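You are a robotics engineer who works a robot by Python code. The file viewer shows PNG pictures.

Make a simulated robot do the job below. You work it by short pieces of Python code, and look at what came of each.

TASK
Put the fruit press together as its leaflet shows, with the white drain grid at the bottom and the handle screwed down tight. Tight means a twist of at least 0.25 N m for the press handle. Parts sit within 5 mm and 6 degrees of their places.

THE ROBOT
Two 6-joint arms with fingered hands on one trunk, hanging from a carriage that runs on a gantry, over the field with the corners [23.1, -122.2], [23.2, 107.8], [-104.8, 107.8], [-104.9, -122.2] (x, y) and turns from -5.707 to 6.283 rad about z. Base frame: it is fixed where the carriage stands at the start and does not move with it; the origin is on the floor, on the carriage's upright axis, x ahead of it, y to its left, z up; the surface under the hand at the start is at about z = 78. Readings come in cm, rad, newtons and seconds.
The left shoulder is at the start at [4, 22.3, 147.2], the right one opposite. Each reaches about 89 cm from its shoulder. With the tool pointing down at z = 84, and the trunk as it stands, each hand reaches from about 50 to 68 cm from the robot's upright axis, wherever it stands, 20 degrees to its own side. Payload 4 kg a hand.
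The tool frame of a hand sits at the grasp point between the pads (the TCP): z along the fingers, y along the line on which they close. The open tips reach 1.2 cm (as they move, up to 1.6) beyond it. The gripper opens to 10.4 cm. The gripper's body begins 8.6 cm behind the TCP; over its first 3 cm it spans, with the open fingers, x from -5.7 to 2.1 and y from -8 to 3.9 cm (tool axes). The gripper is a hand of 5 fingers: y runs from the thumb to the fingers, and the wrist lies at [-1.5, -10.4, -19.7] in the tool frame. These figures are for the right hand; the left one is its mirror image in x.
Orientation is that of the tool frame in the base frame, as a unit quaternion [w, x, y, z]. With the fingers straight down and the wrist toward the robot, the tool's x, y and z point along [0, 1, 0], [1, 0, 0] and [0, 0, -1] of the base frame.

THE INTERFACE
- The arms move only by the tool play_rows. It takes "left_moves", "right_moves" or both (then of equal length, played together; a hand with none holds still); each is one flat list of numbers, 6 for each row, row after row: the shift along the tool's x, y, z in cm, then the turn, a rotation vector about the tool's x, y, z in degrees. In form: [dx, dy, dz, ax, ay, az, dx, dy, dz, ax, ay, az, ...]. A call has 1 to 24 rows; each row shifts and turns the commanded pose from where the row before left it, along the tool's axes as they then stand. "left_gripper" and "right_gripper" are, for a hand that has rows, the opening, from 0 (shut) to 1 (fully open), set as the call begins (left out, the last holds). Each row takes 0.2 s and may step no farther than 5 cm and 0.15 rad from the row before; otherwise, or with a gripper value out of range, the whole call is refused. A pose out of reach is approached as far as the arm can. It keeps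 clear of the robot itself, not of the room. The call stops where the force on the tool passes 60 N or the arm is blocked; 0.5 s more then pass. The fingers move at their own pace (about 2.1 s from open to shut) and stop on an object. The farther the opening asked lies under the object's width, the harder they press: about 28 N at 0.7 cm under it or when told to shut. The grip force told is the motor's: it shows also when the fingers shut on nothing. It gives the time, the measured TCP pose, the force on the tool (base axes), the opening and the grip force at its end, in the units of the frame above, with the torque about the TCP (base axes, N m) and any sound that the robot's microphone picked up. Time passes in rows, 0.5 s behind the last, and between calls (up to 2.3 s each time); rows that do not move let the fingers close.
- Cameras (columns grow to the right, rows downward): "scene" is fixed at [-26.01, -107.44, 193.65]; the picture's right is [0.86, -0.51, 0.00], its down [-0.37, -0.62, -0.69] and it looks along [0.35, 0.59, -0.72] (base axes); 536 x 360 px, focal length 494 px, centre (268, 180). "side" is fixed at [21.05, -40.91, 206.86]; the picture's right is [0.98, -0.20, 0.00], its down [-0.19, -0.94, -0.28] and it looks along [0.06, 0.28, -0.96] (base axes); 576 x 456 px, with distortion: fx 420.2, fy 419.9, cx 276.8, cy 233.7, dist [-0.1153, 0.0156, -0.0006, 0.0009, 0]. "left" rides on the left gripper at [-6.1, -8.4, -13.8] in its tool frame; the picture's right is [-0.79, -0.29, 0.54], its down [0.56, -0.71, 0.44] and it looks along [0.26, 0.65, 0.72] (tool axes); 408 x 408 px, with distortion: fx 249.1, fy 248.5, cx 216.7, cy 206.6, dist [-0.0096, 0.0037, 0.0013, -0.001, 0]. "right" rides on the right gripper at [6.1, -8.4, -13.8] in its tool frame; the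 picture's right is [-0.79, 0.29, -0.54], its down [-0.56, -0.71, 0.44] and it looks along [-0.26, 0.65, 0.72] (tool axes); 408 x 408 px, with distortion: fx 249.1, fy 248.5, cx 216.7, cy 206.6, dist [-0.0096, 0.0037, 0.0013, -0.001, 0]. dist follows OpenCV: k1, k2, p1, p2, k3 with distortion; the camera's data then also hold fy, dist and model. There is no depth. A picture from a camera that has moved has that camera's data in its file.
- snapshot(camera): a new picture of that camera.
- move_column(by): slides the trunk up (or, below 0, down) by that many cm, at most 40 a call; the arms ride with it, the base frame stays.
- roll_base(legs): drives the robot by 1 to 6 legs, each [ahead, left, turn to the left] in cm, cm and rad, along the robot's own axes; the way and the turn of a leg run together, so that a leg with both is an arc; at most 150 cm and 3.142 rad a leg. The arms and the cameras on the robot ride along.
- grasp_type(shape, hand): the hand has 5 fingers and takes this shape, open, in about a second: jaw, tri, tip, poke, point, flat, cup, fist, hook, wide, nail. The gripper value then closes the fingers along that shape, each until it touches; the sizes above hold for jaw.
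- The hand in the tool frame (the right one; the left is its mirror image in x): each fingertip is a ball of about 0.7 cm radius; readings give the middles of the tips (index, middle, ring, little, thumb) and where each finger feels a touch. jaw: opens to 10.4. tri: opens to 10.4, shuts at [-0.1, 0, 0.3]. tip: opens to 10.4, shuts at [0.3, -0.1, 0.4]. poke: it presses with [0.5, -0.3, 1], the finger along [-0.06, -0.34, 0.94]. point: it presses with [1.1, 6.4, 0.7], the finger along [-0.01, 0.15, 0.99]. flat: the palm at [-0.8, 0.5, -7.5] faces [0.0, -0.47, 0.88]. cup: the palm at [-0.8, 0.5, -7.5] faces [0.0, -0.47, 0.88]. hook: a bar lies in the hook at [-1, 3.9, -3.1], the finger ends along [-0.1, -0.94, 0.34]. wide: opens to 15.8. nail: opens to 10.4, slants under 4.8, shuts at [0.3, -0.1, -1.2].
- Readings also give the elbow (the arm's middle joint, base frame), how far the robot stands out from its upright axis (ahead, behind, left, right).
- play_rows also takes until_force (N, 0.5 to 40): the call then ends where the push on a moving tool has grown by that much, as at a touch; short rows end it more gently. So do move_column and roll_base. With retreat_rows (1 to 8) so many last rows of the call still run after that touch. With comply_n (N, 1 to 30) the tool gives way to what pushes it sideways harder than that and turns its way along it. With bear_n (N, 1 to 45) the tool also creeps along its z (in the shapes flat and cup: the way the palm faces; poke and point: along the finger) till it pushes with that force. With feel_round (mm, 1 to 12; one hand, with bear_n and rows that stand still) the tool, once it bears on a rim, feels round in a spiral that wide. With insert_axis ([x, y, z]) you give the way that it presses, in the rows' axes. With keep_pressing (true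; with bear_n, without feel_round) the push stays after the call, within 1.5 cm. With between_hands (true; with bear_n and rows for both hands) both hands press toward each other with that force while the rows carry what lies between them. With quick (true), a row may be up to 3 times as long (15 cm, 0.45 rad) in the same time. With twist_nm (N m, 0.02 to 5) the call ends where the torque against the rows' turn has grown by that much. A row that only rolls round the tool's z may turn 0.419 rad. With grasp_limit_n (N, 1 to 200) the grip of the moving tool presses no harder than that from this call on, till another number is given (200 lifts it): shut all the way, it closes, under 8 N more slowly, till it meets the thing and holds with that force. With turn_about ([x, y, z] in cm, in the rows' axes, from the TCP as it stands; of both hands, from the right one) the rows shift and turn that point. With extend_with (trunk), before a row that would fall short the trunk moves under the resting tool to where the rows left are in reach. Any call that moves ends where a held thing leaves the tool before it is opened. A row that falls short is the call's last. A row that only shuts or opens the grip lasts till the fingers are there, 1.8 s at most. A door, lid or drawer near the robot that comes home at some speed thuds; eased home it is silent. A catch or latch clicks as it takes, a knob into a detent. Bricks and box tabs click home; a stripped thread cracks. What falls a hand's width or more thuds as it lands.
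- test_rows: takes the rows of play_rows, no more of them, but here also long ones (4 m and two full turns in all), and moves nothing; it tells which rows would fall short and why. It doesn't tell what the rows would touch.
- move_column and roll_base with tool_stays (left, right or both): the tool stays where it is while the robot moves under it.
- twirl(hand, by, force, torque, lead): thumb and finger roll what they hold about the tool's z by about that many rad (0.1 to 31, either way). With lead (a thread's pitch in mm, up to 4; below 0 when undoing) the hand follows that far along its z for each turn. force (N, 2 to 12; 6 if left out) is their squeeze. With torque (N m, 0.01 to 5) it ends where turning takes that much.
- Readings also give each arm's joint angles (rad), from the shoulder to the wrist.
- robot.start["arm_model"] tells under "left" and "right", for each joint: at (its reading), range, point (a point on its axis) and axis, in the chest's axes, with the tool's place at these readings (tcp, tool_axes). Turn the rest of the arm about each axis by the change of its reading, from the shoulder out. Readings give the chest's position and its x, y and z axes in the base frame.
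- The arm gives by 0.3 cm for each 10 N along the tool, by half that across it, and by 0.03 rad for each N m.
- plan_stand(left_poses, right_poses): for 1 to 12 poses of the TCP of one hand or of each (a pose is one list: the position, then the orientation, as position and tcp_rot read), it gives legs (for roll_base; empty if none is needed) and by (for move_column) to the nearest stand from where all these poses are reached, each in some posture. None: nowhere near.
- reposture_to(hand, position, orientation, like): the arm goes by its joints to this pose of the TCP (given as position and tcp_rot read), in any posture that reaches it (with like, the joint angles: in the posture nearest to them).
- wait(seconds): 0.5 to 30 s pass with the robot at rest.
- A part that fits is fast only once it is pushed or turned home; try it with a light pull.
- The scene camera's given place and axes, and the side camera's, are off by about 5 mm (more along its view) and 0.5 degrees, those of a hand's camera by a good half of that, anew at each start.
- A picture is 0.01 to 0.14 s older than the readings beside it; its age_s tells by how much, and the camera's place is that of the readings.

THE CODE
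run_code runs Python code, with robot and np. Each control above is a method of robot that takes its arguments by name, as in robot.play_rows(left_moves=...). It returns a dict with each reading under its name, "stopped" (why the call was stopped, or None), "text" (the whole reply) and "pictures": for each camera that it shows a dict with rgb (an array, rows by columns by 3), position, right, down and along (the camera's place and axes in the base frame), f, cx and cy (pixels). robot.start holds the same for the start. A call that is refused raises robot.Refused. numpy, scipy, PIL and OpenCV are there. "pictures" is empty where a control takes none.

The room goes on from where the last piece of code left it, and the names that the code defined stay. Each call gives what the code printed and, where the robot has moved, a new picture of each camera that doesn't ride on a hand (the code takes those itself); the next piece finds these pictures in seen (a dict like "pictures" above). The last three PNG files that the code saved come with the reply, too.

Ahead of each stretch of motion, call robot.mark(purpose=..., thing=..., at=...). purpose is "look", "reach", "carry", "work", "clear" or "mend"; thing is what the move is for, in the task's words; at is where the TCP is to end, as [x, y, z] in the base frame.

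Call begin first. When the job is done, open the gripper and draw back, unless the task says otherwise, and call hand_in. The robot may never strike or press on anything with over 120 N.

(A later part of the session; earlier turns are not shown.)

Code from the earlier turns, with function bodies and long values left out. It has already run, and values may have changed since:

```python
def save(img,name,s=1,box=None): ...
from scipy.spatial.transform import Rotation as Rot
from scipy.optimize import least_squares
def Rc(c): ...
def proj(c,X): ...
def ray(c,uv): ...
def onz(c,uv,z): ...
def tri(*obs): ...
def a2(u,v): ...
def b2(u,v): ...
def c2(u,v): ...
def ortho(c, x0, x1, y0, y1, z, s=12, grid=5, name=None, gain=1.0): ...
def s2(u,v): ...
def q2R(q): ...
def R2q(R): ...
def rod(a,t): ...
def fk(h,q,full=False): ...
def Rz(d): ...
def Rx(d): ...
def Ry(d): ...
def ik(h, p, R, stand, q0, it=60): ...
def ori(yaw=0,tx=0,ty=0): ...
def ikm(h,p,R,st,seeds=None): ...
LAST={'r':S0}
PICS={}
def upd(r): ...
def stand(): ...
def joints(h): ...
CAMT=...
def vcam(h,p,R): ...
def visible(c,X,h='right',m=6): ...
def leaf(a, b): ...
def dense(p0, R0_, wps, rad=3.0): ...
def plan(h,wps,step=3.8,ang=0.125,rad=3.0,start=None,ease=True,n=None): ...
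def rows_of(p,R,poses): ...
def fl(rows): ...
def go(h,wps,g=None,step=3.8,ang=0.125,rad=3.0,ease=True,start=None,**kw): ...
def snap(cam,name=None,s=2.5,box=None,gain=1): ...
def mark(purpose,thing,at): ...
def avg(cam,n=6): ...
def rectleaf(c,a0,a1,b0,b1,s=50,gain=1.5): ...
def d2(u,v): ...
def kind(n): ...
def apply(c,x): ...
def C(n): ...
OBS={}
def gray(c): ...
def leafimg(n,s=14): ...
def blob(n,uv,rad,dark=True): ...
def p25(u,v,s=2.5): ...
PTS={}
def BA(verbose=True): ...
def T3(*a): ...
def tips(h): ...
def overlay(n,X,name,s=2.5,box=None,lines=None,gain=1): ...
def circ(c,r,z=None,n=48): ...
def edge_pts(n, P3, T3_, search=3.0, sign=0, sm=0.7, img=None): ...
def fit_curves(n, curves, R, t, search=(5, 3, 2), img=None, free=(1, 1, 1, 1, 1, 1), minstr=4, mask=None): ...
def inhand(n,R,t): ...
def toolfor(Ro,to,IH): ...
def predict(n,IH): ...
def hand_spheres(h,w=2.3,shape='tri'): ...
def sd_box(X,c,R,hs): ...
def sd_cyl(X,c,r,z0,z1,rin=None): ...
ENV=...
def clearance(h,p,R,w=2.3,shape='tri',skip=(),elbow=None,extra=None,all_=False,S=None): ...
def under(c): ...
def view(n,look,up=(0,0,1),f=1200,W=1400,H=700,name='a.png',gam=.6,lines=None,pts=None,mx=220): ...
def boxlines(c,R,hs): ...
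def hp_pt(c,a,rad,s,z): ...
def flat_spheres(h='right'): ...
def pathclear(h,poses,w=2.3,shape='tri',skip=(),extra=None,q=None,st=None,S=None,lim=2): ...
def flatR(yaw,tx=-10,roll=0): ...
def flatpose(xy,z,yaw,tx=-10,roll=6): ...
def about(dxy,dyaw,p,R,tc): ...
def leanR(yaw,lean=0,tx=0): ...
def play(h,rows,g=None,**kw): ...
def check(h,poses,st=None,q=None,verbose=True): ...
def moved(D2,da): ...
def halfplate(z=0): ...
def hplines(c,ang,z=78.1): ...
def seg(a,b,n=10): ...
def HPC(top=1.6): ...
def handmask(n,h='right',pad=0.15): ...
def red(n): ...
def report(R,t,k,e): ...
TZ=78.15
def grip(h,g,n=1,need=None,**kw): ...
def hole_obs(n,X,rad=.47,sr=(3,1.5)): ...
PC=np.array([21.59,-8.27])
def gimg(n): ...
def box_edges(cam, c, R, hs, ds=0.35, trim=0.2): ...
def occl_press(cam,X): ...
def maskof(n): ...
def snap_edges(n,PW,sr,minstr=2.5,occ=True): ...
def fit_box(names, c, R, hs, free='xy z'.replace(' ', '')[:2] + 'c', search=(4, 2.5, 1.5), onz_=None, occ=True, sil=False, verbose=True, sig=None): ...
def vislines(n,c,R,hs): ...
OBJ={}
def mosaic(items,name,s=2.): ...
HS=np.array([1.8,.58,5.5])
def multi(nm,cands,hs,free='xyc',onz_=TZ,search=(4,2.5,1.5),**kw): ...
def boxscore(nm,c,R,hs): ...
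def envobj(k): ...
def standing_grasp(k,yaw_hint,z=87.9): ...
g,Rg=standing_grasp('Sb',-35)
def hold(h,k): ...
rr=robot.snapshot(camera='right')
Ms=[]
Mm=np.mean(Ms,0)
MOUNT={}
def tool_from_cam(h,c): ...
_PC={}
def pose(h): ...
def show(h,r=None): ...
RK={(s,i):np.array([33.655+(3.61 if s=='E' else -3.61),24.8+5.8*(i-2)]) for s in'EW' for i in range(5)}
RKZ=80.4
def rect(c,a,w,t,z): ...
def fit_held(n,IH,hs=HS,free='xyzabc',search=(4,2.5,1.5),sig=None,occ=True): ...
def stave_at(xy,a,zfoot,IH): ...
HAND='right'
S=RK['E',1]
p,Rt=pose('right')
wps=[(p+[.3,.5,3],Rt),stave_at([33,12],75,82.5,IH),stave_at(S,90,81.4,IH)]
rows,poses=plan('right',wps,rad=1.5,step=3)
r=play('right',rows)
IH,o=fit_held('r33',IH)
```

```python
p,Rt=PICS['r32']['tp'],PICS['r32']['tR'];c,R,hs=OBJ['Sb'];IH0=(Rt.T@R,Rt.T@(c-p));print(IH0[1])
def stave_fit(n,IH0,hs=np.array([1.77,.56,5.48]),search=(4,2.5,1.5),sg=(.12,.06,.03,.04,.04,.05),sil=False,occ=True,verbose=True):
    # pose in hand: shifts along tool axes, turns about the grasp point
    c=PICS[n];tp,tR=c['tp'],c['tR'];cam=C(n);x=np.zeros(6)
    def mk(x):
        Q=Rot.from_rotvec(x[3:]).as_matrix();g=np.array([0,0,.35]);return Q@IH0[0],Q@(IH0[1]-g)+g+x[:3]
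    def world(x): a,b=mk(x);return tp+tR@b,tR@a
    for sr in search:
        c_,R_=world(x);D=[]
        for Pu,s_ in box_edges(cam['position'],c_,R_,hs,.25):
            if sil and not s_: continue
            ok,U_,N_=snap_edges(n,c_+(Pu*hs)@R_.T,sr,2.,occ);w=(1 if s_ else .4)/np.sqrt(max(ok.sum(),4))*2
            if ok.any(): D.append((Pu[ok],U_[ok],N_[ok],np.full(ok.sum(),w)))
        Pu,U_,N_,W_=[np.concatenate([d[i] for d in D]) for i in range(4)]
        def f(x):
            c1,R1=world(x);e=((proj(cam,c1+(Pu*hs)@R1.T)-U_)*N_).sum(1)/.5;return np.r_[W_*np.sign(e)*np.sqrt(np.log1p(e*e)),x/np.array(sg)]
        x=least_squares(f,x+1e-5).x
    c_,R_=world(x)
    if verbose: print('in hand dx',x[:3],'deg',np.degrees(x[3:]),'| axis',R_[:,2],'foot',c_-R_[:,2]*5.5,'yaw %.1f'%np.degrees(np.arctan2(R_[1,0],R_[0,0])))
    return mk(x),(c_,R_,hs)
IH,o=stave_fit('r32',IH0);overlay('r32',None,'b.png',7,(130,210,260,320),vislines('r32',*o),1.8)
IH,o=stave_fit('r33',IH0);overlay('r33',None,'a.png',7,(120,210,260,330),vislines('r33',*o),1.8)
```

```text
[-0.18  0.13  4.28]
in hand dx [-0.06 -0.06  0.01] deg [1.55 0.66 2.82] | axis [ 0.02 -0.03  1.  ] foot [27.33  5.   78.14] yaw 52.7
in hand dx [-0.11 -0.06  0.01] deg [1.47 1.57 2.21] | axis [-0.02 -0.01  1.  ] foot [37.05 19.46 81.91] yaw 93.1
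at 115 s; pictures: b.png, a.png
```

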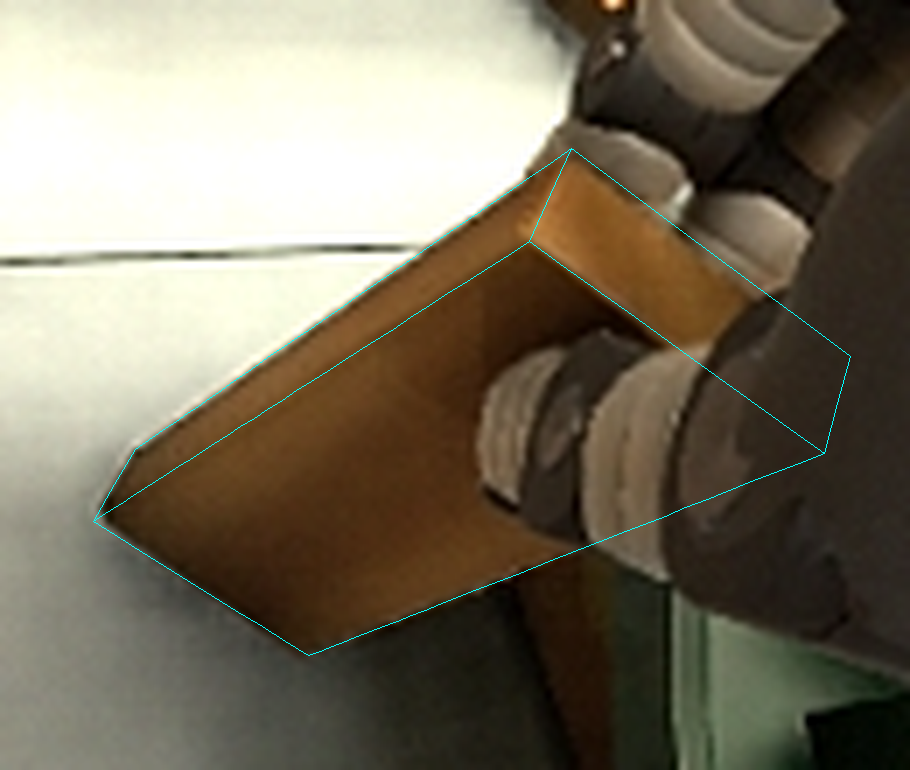

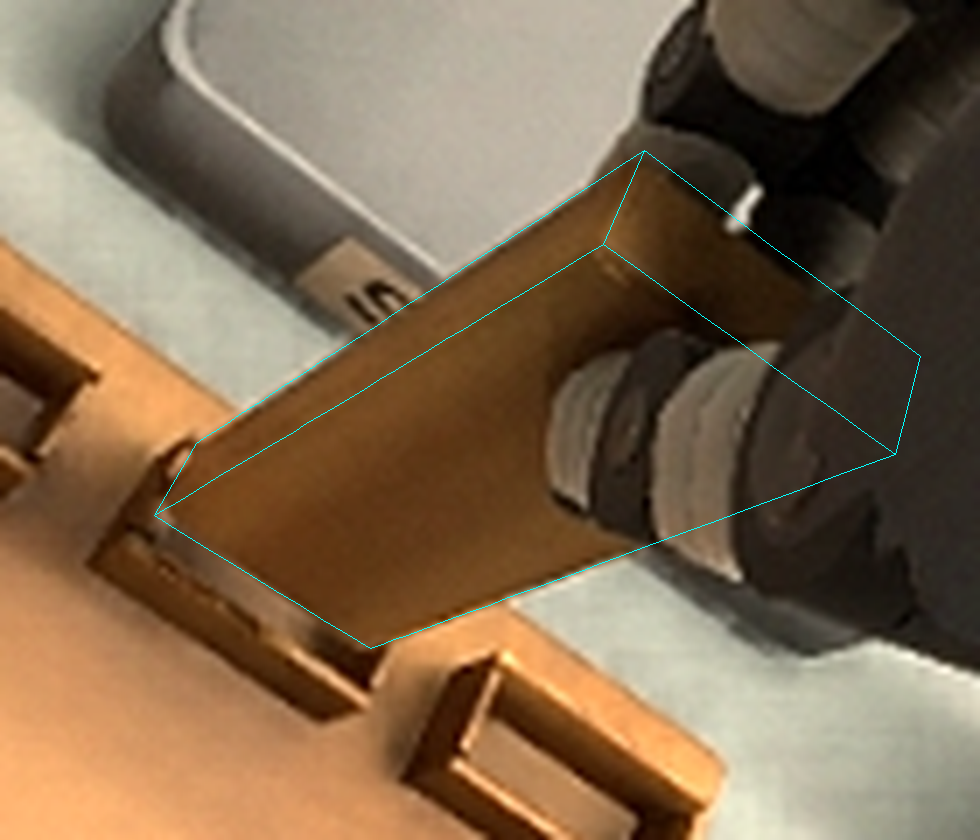

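```python
def insert(h,xy,a,ztop,zfloor,IH,f=4.):
    global HAND;HAND=h
    r=go(h,[stave_at(xy,a,ztop+.45,IH)],step=.8,ang=.05,ease=False)
    p,Rt=pose(h);ft=p+Rt@IH[1]-(Rt@IH[0])[:,2]*5.5;print('foot',ft,'err',ft[:2]-xy[:2])
    r=go(h,[stave_at(xy,a,ztop+.2,IH),stave_at(xy,a,zfloor-.4,IH)],step=.35,rad=0,ease=False,until_force=f)
    p,Rt=pose(h);ft=p+Rt@IH[1]-(Rt@IH[0])[:,2]*5.5;print('foot',ft);return ft
ft=insert('right',S,90,RKZ,79.1,IH)
snap('right','r34')
```

```text
n 2 err 0.00 margin 0.38 maxstep 0.03 min|q5| 1.08 elbow 1.62 q [ 0.13 -0.02  0.    1.62 -0.01 -1.08 -0.05]
right t 116.1 p [37.17 19.25 90.8 ] z [ 0.02 -0.03 -1.  ] yaw 2.2 F [-0.1, 0.7, -0.5] T [0.0, -0.01, 0.01] w 0.48 g 16.3 stop 
    right_touch: [[0.64, 0.7, 0.3], [-1.02, 0.49, 0.39], -, -, [-0.01, -0.66, 0.29]]
foot [37.2  18.88 81.02] err [-0.07 -0.12]
n 7 err 0.00 margin 0.38 maxstep 0.01 min|q5| 1.02 elbow 1.56 q [ 0.13 -0.02  0.    1.56 -0.01 -1.02 -0.05]
right t 118.2 p [37.2  19.19 89.  ] z [ 0.02 -0.03 -1.  ] yaw 2.2 F [-0.5, 0.3, 0.4] T [0.03, 0.04, 0.02] w 0.48 g 15.6 stop stopped in row 7 (right hand): the force on the tool changed by as muc
    right_touch: [[0.69, 0.58, 0.32], [-1.01, 0.53, 0.48], -, -, [0.02, -0.58, 0.39]]
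foot [37.26 18.89 79.22]
at 118 s; pictures: scene, side, r34.png
```

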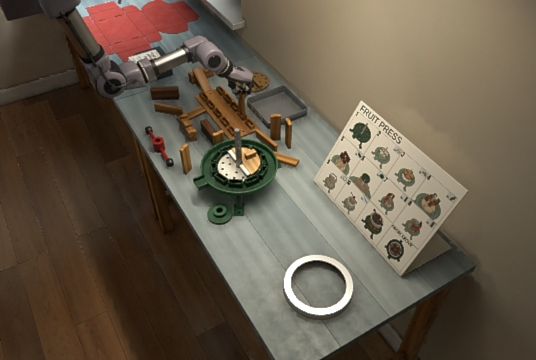

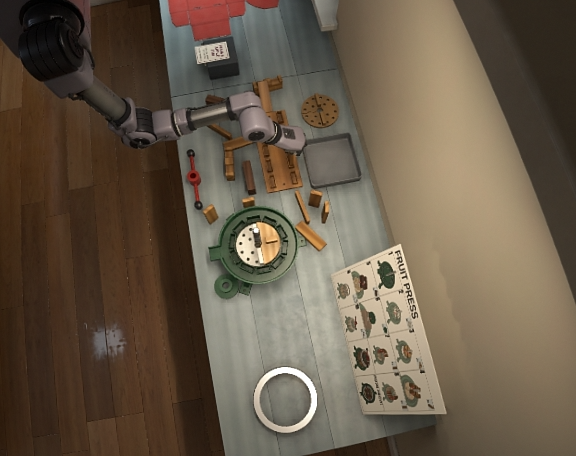

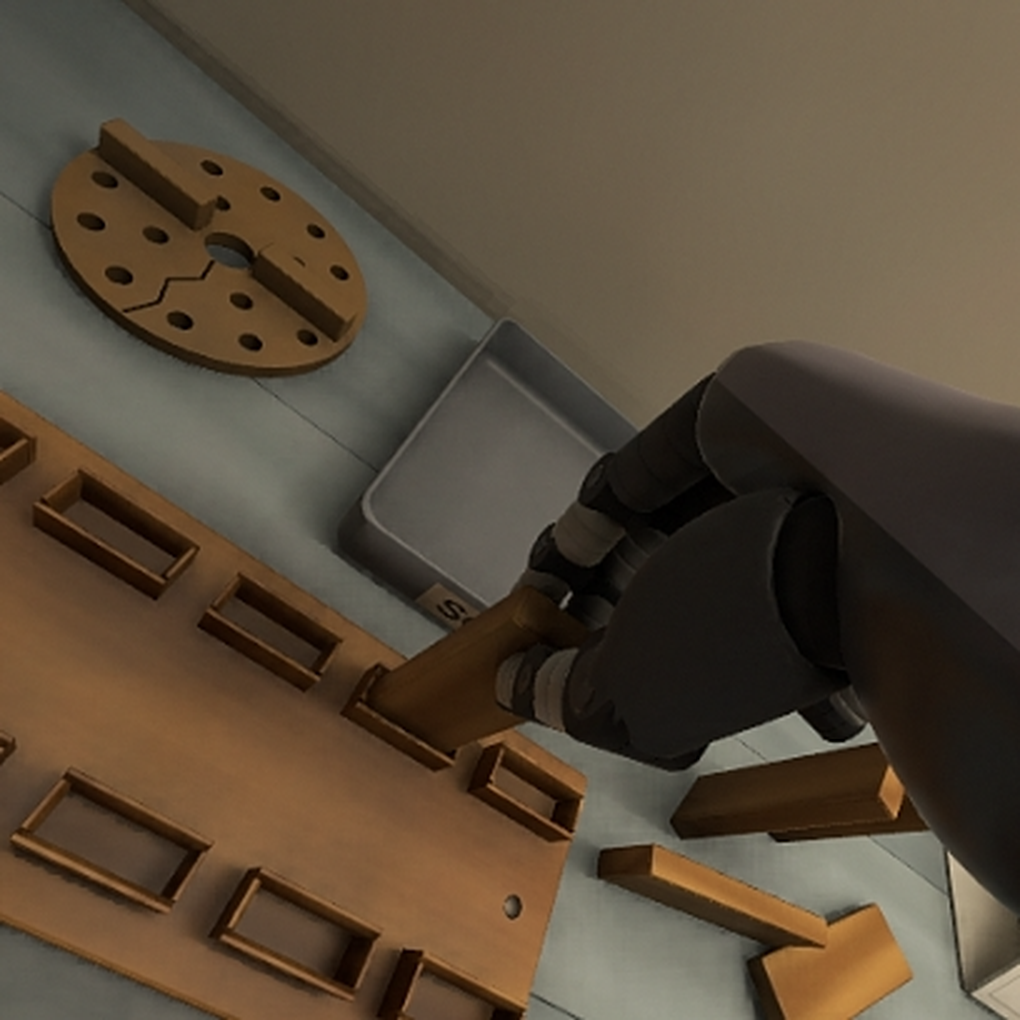

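```python
r=grip('right',0.32,n=2)
OBJ['Sb']=(np.r_[RK['E',1],79.2+5.5],Rz(90),HS);envobj('Sb')
g,Rg=standing_grasp('Sa',-90);p,Rt=pose('right')
mark('reach','stave',g)
wps=[(p+[0,0,4.5],Rt),([27,11,95],ori(-55)),(g+[0,0,3.3],Rg)]
rows,poses=plan('right',wps,rad=1.5);check('right',poses);pathclear('right',poses,3.3)
r=play('right',rows)
PICS['r35']=avg('right',3)
OBJ['Sa']=fit_box(['r35','r31','r32','r29','r27'],*OBJ['Sa'],'xyc',(3,2,1.5),TZ)
Bc=np.array([21.1,.7]);aB=-84.5
overlay('r35',None,'a.png',2.5,None,vislines('r35',*OBJ['Sa'])+hplines(Bc,aB,TZ),1.5)
```

```text
right t 119.8 p [37.18 19.21 88.96] z [ 0.02 -0.03 -1.  ] yaw 2.1 F [-0.3, -0.1, -0.3] T [0.0, -0.01, 0.01] w 3.41 g 0.0 stop 
n 16 err 0.00 margin 0.35 maxstep 0.12 min|q5| 1.09 elbow 1.63 q [-0.06  0.1   0.    1.74 -0.55 -1.65  1.51]
clear {'Sb': (0.97, 'sph0', 'row0'), 'Sa': (1.58, 'sph0', 'row14')}
right t 123.4 p [21.33  4.82 91.09] z [ 0.01  0.   -1.  ] yaw -89.3 F [0.8, 0.1, -0.2] T [0.0, 0.02, 0.02] w 3.41 g 0.1 stop 
c [21.1   4.88 83.65] yaw 2.6 size [ 3.6   1.16 11.  ] n 431 med 0.38
at 123 s; pictures: scene, side, a.png
```

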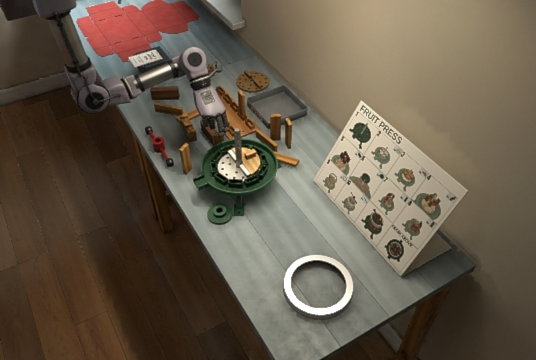

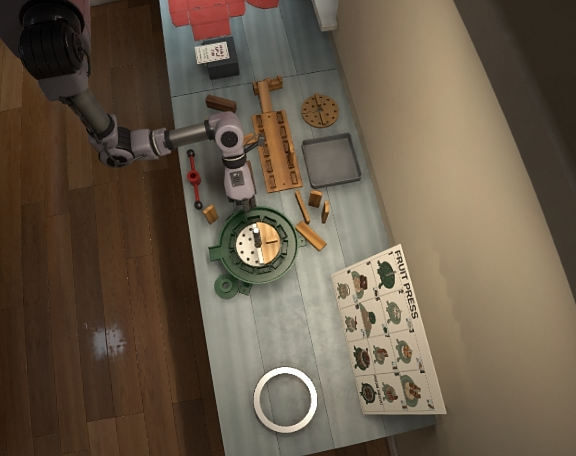

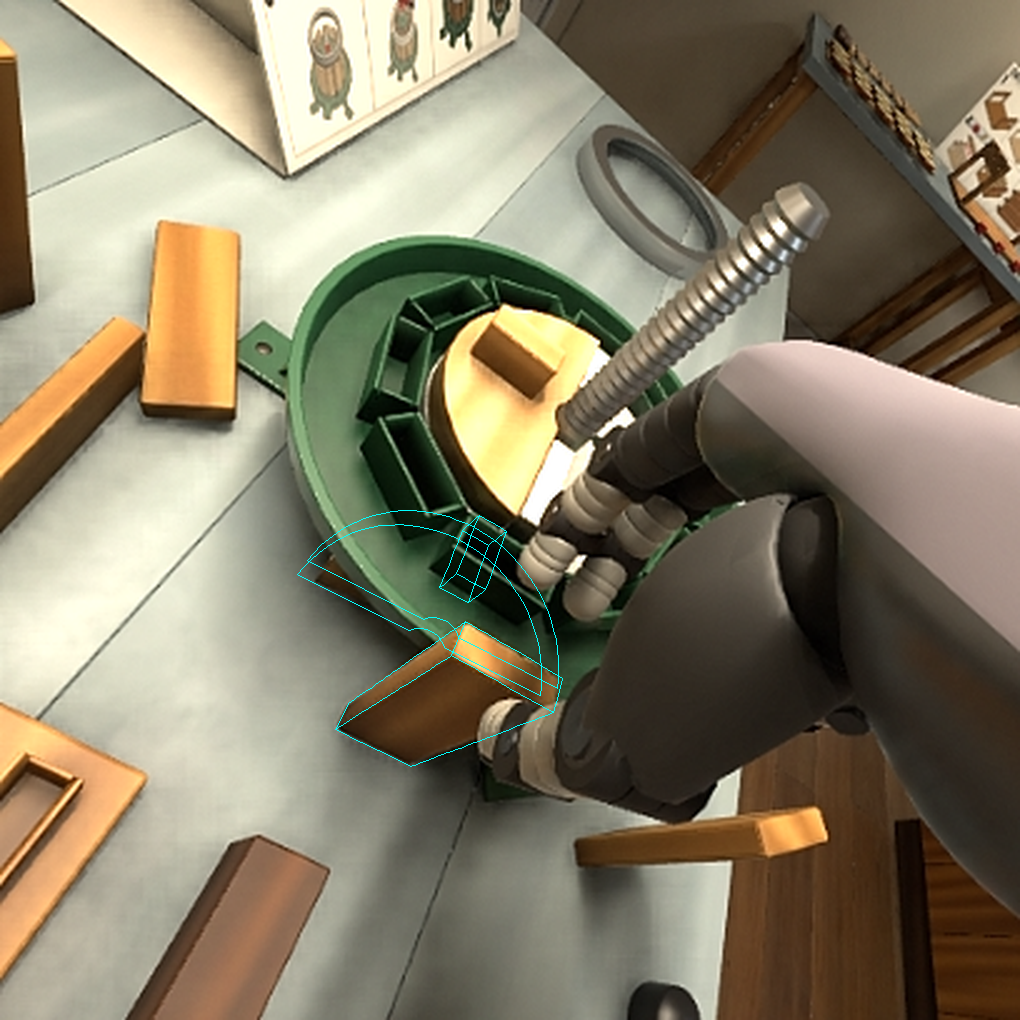

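```python
g,Rg=standing_grasp('Sa',-90)
r=go('right',[(g,Rg)],step=1.2)
r=grip('right',0,n=3,need=12,grasp_limit_n=16)
assert .35<r['right_width']<1.4
IH0=hold('right','Sa');PICS['r36']=avg('right',4);IH,o=stave_fit('r36',IH0)
HAND='right';S=RK['E',2]
p,Rt=pose('right');wps=[(p+[.2,.6,3],Rt),stave_at([24,8.5],20,84.5,IH),stave_at([32,22],75,83.5,IH),stave_at(S,90,81.5,IH)]
mark('carry','stave',stave_at(S,90,79.2,IH)[0])
rows,poses=plan('right',wps,rad=1.5,step=3);check('right',poses)
def held_spheres(IH,hs=HS):
    P_=np.array([[x,0,z] for x in(-1.2,0,1.2) for z in np.linspace(-4.9,4.9,8)]);return np.c_[P_@IH[0].T+IH[1],np.full(len(P_),.7)]
w=pathclear('right',poses,1,extra=held_spheres(IH))
r=play('right',rows)
snap('right','r37');IH,o=stave_fit('r37',IH0)
overlay('r37',None,'a.png',6,(100,190,280,340),vislines('r37',*o)+[rect(v,90,4.3,1.8,RKZ) for v in RK.values()],1.5)
save(np.clip(255*(PICS['r36']['rgb']/200)**.6,0,255),'b.png',6,(90,150,270,330))
```

```text
n 5 err 0.01 margin 0.38 maxstep 0.03 min|q5| 1.55 elbow 1.65 q [-0.08  0.1   0.    1.65 -0.55 -1.55  1.54]
right t 124.9 p [21.39  4.95 87.96] z [-0. -0. -1.] yaw -87.4 F [1.0, 0.2, 0.1] T [-0.01, 0.02, 0.02] w 3.41 g 0.0 stop 
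right t 127.0 p [21.37  4.95 87.95] z [-0. -0. -1.] yaw -87.4 F [-0.7, 1.1, 0.4] T [0.04, 0.0, 0.0] w 0.72 g 16.3 stop 
    right_touch: [[0.74, 0.59, 0.3], [-1.07, 0.43, 0.34], -, -, [-0.13, -0.78, 0.25]]
in hand dx [ 0.07 -0.06  0.01] deg [2.42 1.19 3.13] | axis [-0.02 -0.04  1.  ] foot [21.35  5.37 78.14] yaw -0.6
n 16 err 0.00 margin 0.20 maxstep 0.13 min|q5| 1.07 elbow 1.63 q [ 0.12 -0.17  0.    1.63 -0.14 -1.07 -0.08]
clear {'table': (1.37, 'sph37', 'row0'), 'tray': (0.96, 'sph48', 'row0'), 'rim': (0.88, 'sph49', 'row0'), 'D1': (1.75, 'sph37', 'row5'), 'Sb': (1.73, 'sph37', 'row14'), 'rackE': (1.05, 'sph37', 'row15')}
right t 129.9 p [31.63 21.58 93.26] z [ 0.03 -0.03 -1.  ] yaw -14.9 F [-0.5, -0.4, 0.5] T [-0.01, 0.0, -0.02] w 0.72 g 16.4 stop 
    right_touch: [[0.67, 0.66, 0.31], [-1.0, 0.49, 0.38], -, -, [-0.07, -0.67, 0.32]]
    right hand out of reach, approached as far as the arm can: row 13 (row 13: the arm would meet the robot's body; short by 1.5 cm and 0.087 rad)
Traceback (most recent call last):
  File "code67", line 14, in <module>
    r=play('right',rows)
  File "code47", line 12, in play
    show(h,r);raise Exception('call ended early: '+str(r['stopped']))
              ^^^^^^^^^^^^^^^^^^^^^^^^^^^^^^^^^^^^^^^^^^^^^^^^^^^^^^^
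Exception: call ended early: None
at 130 s; pictures: scene, side
```

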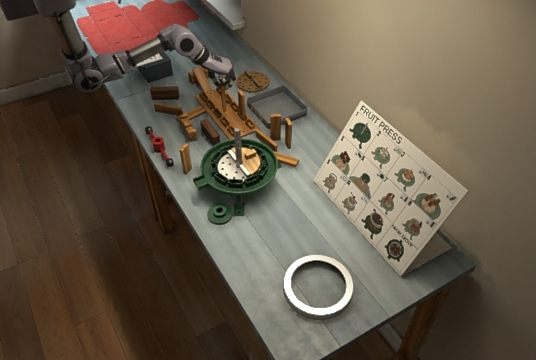

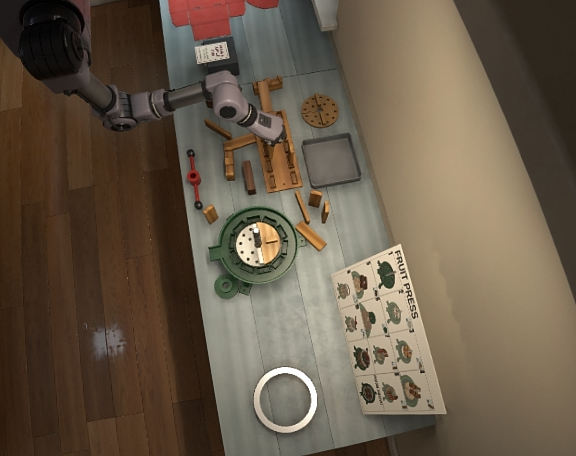

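```python
print(joints('right'))
S=RK['E',0]
wps=[stave_at([33.5,15],85,82.8,IH),stave_at(S,90,81.5,IH)]
mark('carry','stave',stave_at(S,90,79.2,IH)[0])
rows,poses=plan('right',wps,rad=1.5,step=3);check('right',poses);w=pathclear('right',poses,1,extra=held_spheres(IH))
r=play('right',rows)
snap('right','r37');IH,o=stave_fit('r37',IH0)
overlay('r37',None,'a.png',6,(100,190,280,340),vislines('r37',*o)+[rect(v,90,4.3,1.8,RKZ) for v in RK.values()],1.5)
save(np.clip(255*(PICS['r36']['rgb']/200)**.6,0,255),'b.png',6,(90,150,270,330))
```

```text
[-0.02 -0.2   0.    1.83 -0.37 -1.14  0.21]
n 6 err 0.00 margin 0.26 maxstep 0.15 min|q5| 1.07 elbow 1.64 q [ 0.12  0.16  0.    1.64  0.17 -1.07 -0.06]
clear {'rackE': (1.05, 'sph53', 'row5'), 'Sb': (1.61, 'sph53', 'row3')}
right t 131.6 p [37.15 13.2  91.31] z [ 0.05 -0.02 -1.  ] yaw 3.2 F [-0.2, 0.1, 0.2] T [0.0, 0.01, 0.02] w 0.72 g 15.5 stop 
    right_touch: [[0.75, 0.56, 0.25], [-1.04, 0.5, 0.42], -, -, [-0.15, -0.72, 0.3]]
in hand dx [ 0.01 -0.01  0.  ] deg [2.88 1.88 1.31] | axis [ 0.01 -0.01  1.  ] foot [37.17 13.01 81.51] yaw 91.8
at 132 s; pictures: scene, side, r37.png, a.png, b.png
```

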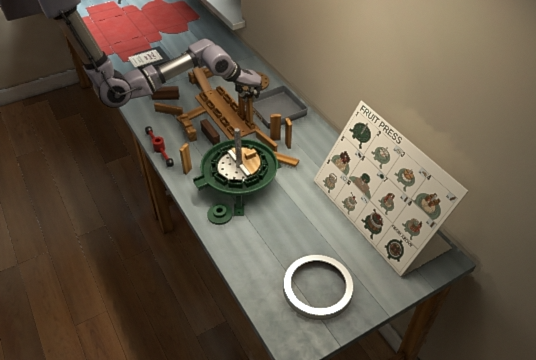

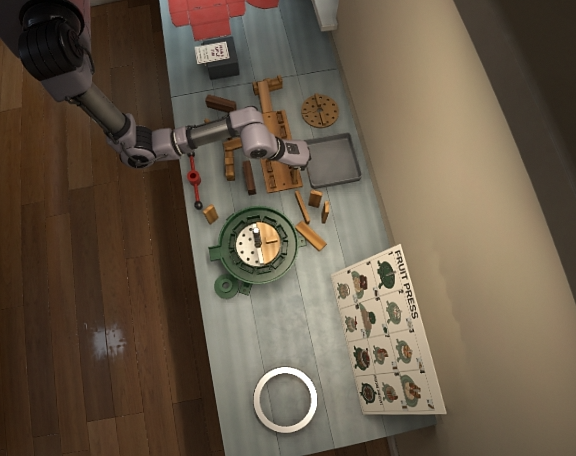

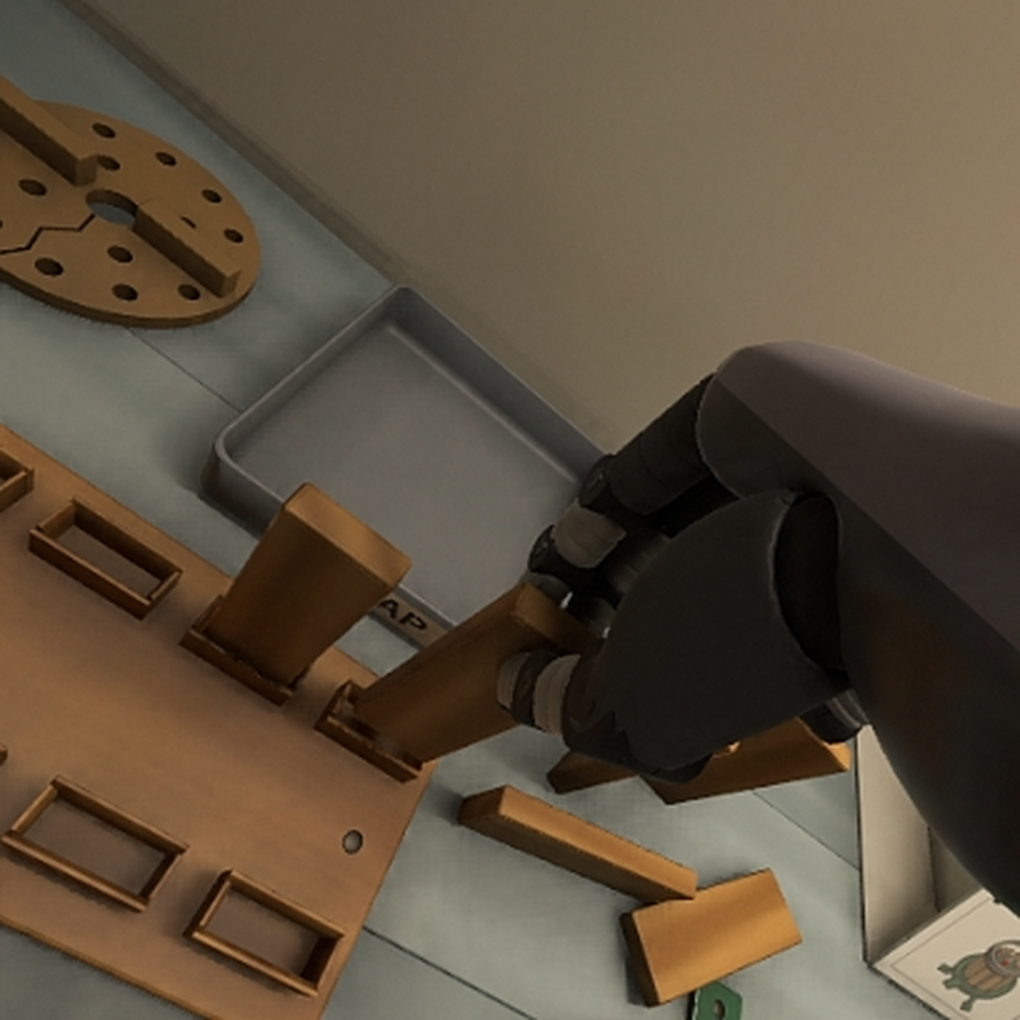

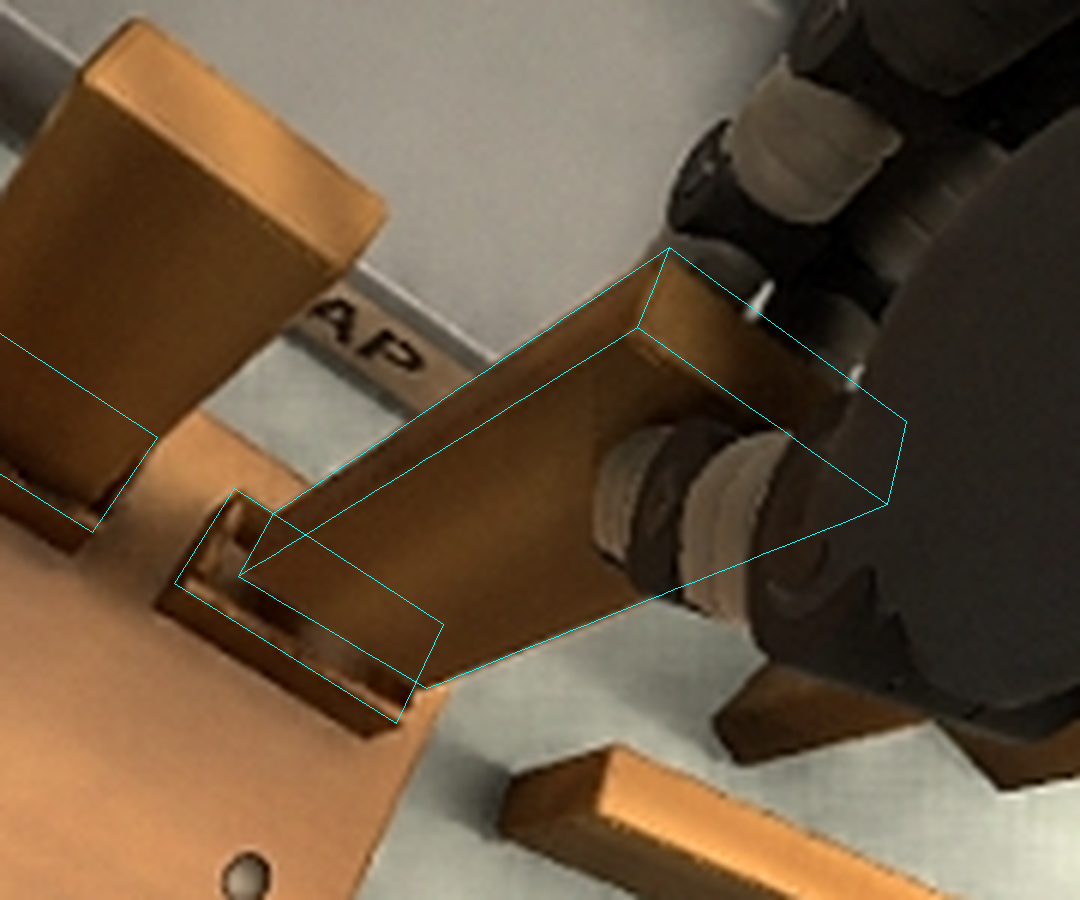

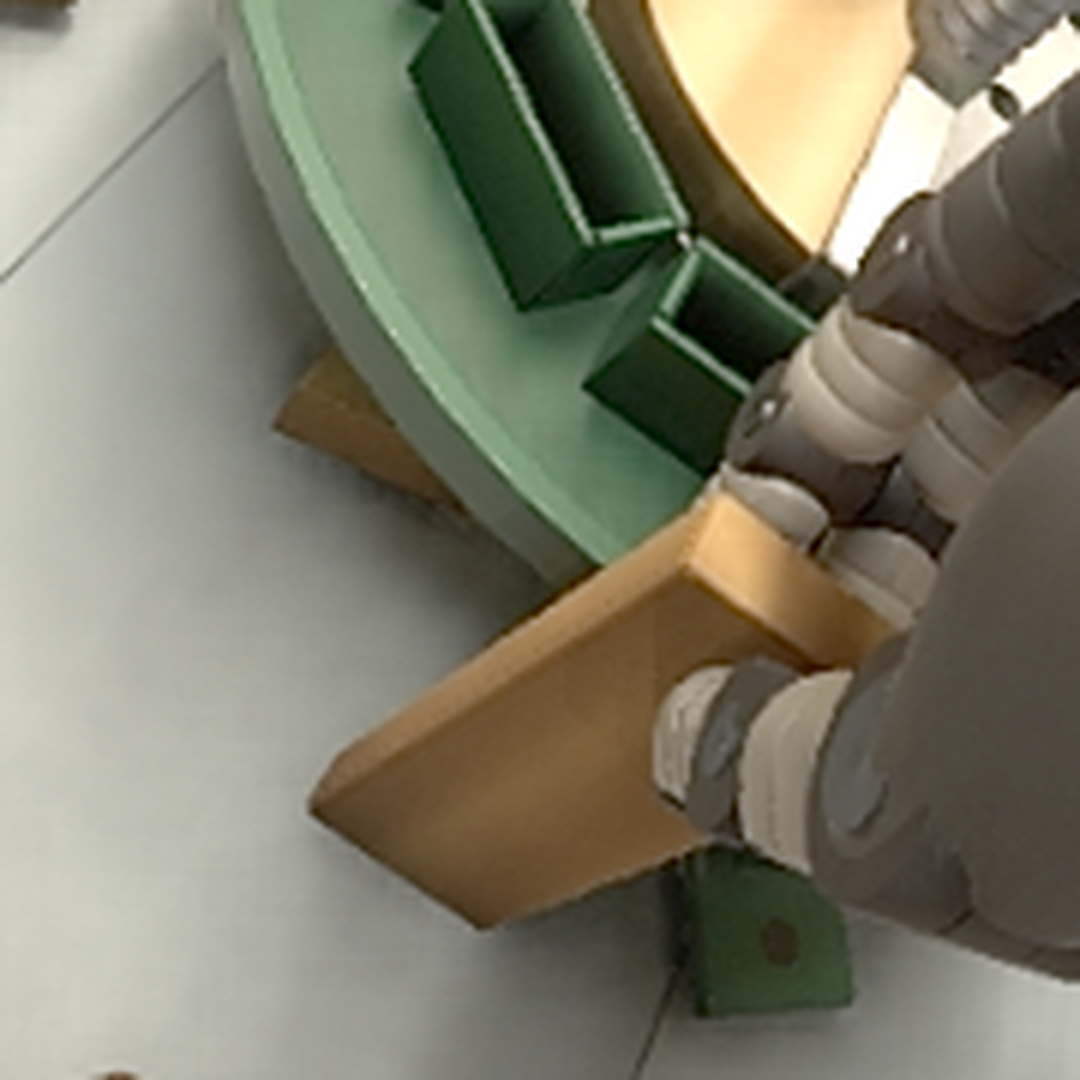

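```python
ft=insert('right',S,90,RKZ,79.2,IH)
assert ft[2]<79.45
r=grip('right',0.32,n=2)
OBJ['Sa']=(np.r_[RK['E',0],79.2+5.5],Rz(90),HS);envobj('Sa')
print('corner',onz(C('r36'),(90+274/6-.5,150+428/6-.5),TZ),onz(C('r36'),(90+440/6-.5,150+505/6-.5),TZ),onz(C('r36'),(90+305/6-.5,150+378/6-.5),TZ+1.62))
V=view('r11',[19,-9,81],f=1500,name=None)
print('west corner',onz(V,(358,437),TZ),onz(V,(358,366),TZ+1.62),'knob',onz(V,[(600,343),(690,359),(730,350)],TZ+1.62))
Bc=np.array([20.85,.5]);aB=-84
view('r11',[19,-9,81],f=1500,name='a.png',lines=hplines(Bc,aB,TZ),H=500)
overlay('r20',None,'b.png',6,(110,0,260,110),hplines(Bc,aB,TZ),2.2)
overlay('r36',None,'c.png',6,(110,170,270,310),hplines(Bc,aB,TZ),1.5)
```

```text
n 1 err 0.00 margin 0.54 maxstep 0.05 min|q5| 1.04 elbow 1.62 q [ 0.11  0.14  0.    1.62  0.12 -1.04 -0.03]
right t 132.3 p [37.29 13.61 90.58] z [ 0.06 -0.03 -1.  ] yaw 1.6 F [-0.2, 1.0, -0.5] T [-0.01, -0.05, -0.01] w 0.65 g 16.4 stop 
    right_touch: [[0.66, 0.47, 0.35], [-1.0, 0.38, 0.39], -, -, [-0.04, -0.74, 0.26]]
foot [37.39 13.37 80.78] err [0.13 0.17]
n 6 err 0.00 margin 0.53 maxstep 0.01 min|q5| 0.97 elbow 1.56 q [ 0.11  0.13  0.    1.56  0.12 -0.97 -0.04]
right t 134.3 p [37.19 13.28 88.84] z [ 0.05 -0.04 -1.  ] yaw 1.2 F [-0.2, -1.0, 1.6] T [0.01, 0.04, 0.06] w 0.72 g 16.0 stop stopped in row 6 (right hand): the force on the tool changed by as muc
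    right_touch: [[0.63, 0.51, 0.34], [-0.96, 0.46, 0.47], -, -, [-0.03, -0.69, 0.32]]
foot [37.25 12.98 79.05]
right t 135.9 p [37.18 13.3  88.81] z [ 0.05 -0.04 -1.  ] yaw 1.1 F [0.5, -0.4, -0.9] T [0.04, -0.02, 0.0] w 3.44 g 0.0 stop 
corner [26.94  0.68 78.15] [23.82  0.09 78.15] [27.04  0.51 79.77]
west corner [14.28 -1.53 78.15] [14.51 -1.15 79.77] knob [[20.63 -1.97 79.77]
 [21.47 -4.85 79.77]
 [22.89 -4.52 79.77]]
at 136 s; pictures: scene, side, a.png, b.png, c.png
```

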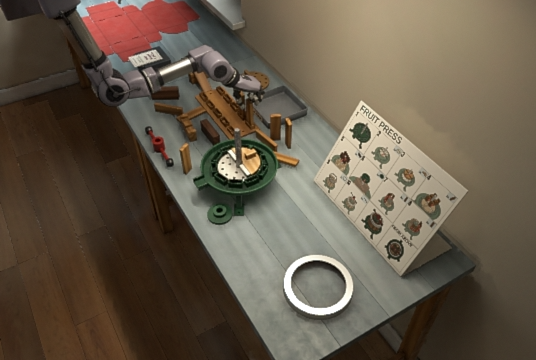

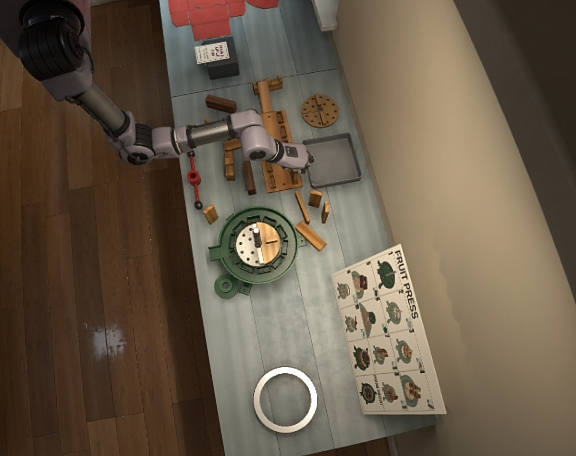

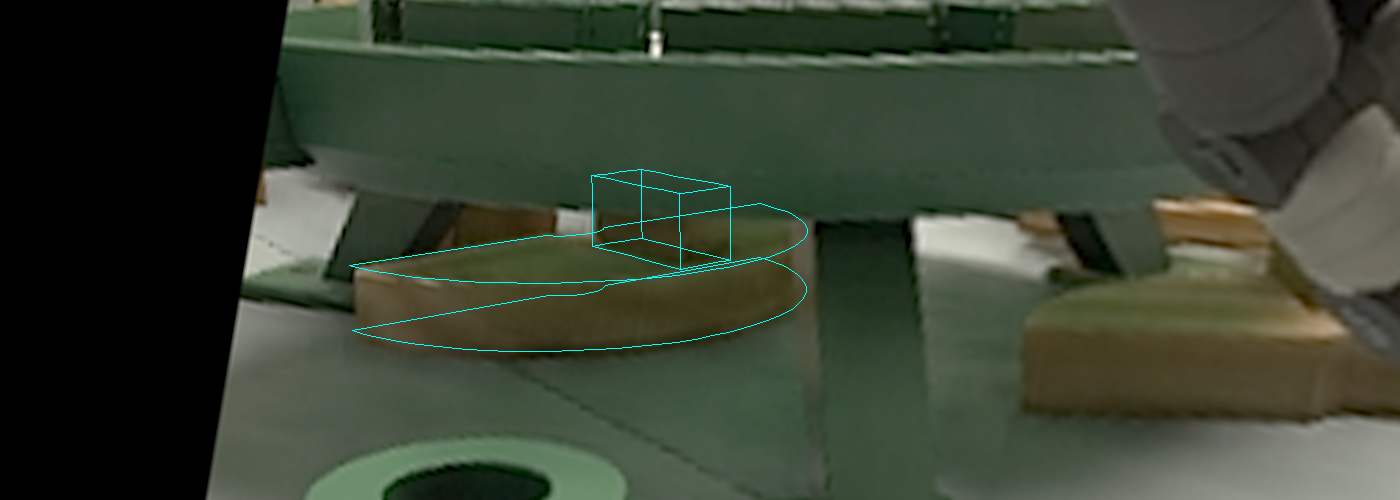

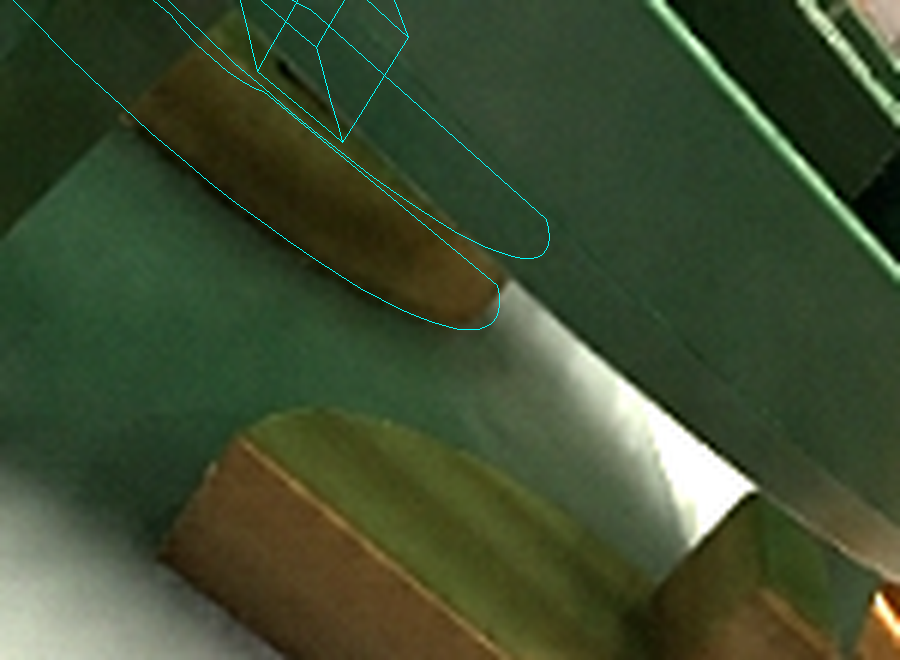

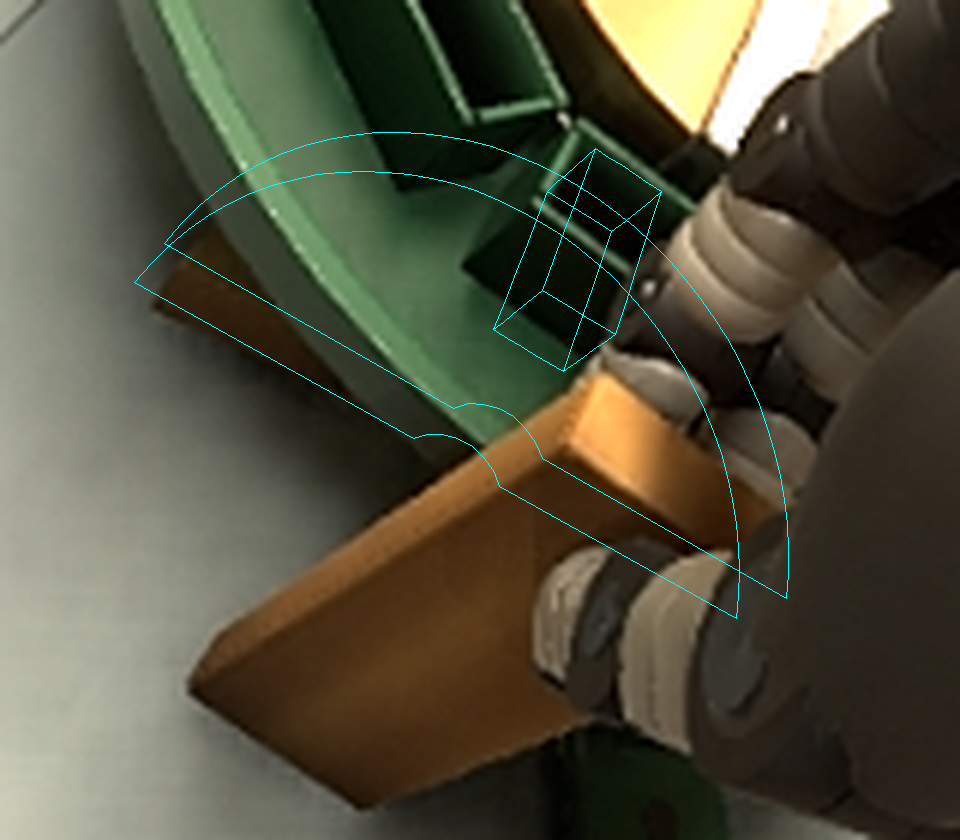

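```python
def onplane(c,uv,p0,n):
    D=ray(c,uv);t=((np.array(p0)-c['position'])@n)/(D@n);return c['position']+D*t[:,None]
def legrz(c,uv,a,side):
    u=Rz(a)[:,0];v=Rz(a)[:,1];X=onplane(c,uv,np.r_[PC,0]+side*.8*v,v);return np.c_[(X-np.r_[PC,0])@u,X[:,2]]
print('east leg r11',legrz(V,[(1168,372),(1130,373),(1152,313),(1088,313)],0,-1))
V2=view('r12',[22,-6,81],f=1500,name=None)
print('east leg r12',legrz(V2,[(1289,434),(1208,446),(1255,350),(1165,365)],0,-1))
print('SW leg r24',legrz(C('r24'),[p25(228,274),p25(291,262),p25(317,192),p25(338,218)],240,1))
print('SW leg r18',legrz(C('r18'),[p25(188,210),p25(247,193),p25(318,50),p25(370,62)],240,1))
save(np.clip(255*(PICS['r24']['rgb']/160)**.55,0,255),'a.png',9,(40,40,160,135))
save(np.clip(255*(PICS['r18']['rgb']/160)**.55,0,255),'b.png',6,(0,0,200,125))
```

```text
east leg r11 [[12.28 78.69]
 [10.78 78.85]
 [11.49 80.36]
 [ 9.07 80.61]]
east leg r12 [[12.46 79.02]
 [10.46 78.94]
 [11.43 80.91]
 [ 9.29 80.74]]
SW leg r24 [[12.44 78.83]
 [10.16 79.24]
 [10.11 82.46]
 [ 8.9  81.34]]
SW leg r18 [[12.17 78.72]
 [10.16 78.76]
 [10.23 82.46]
 [ 7.65 82.2 ]]
at 136 s; pictures: a.png, b.png
```

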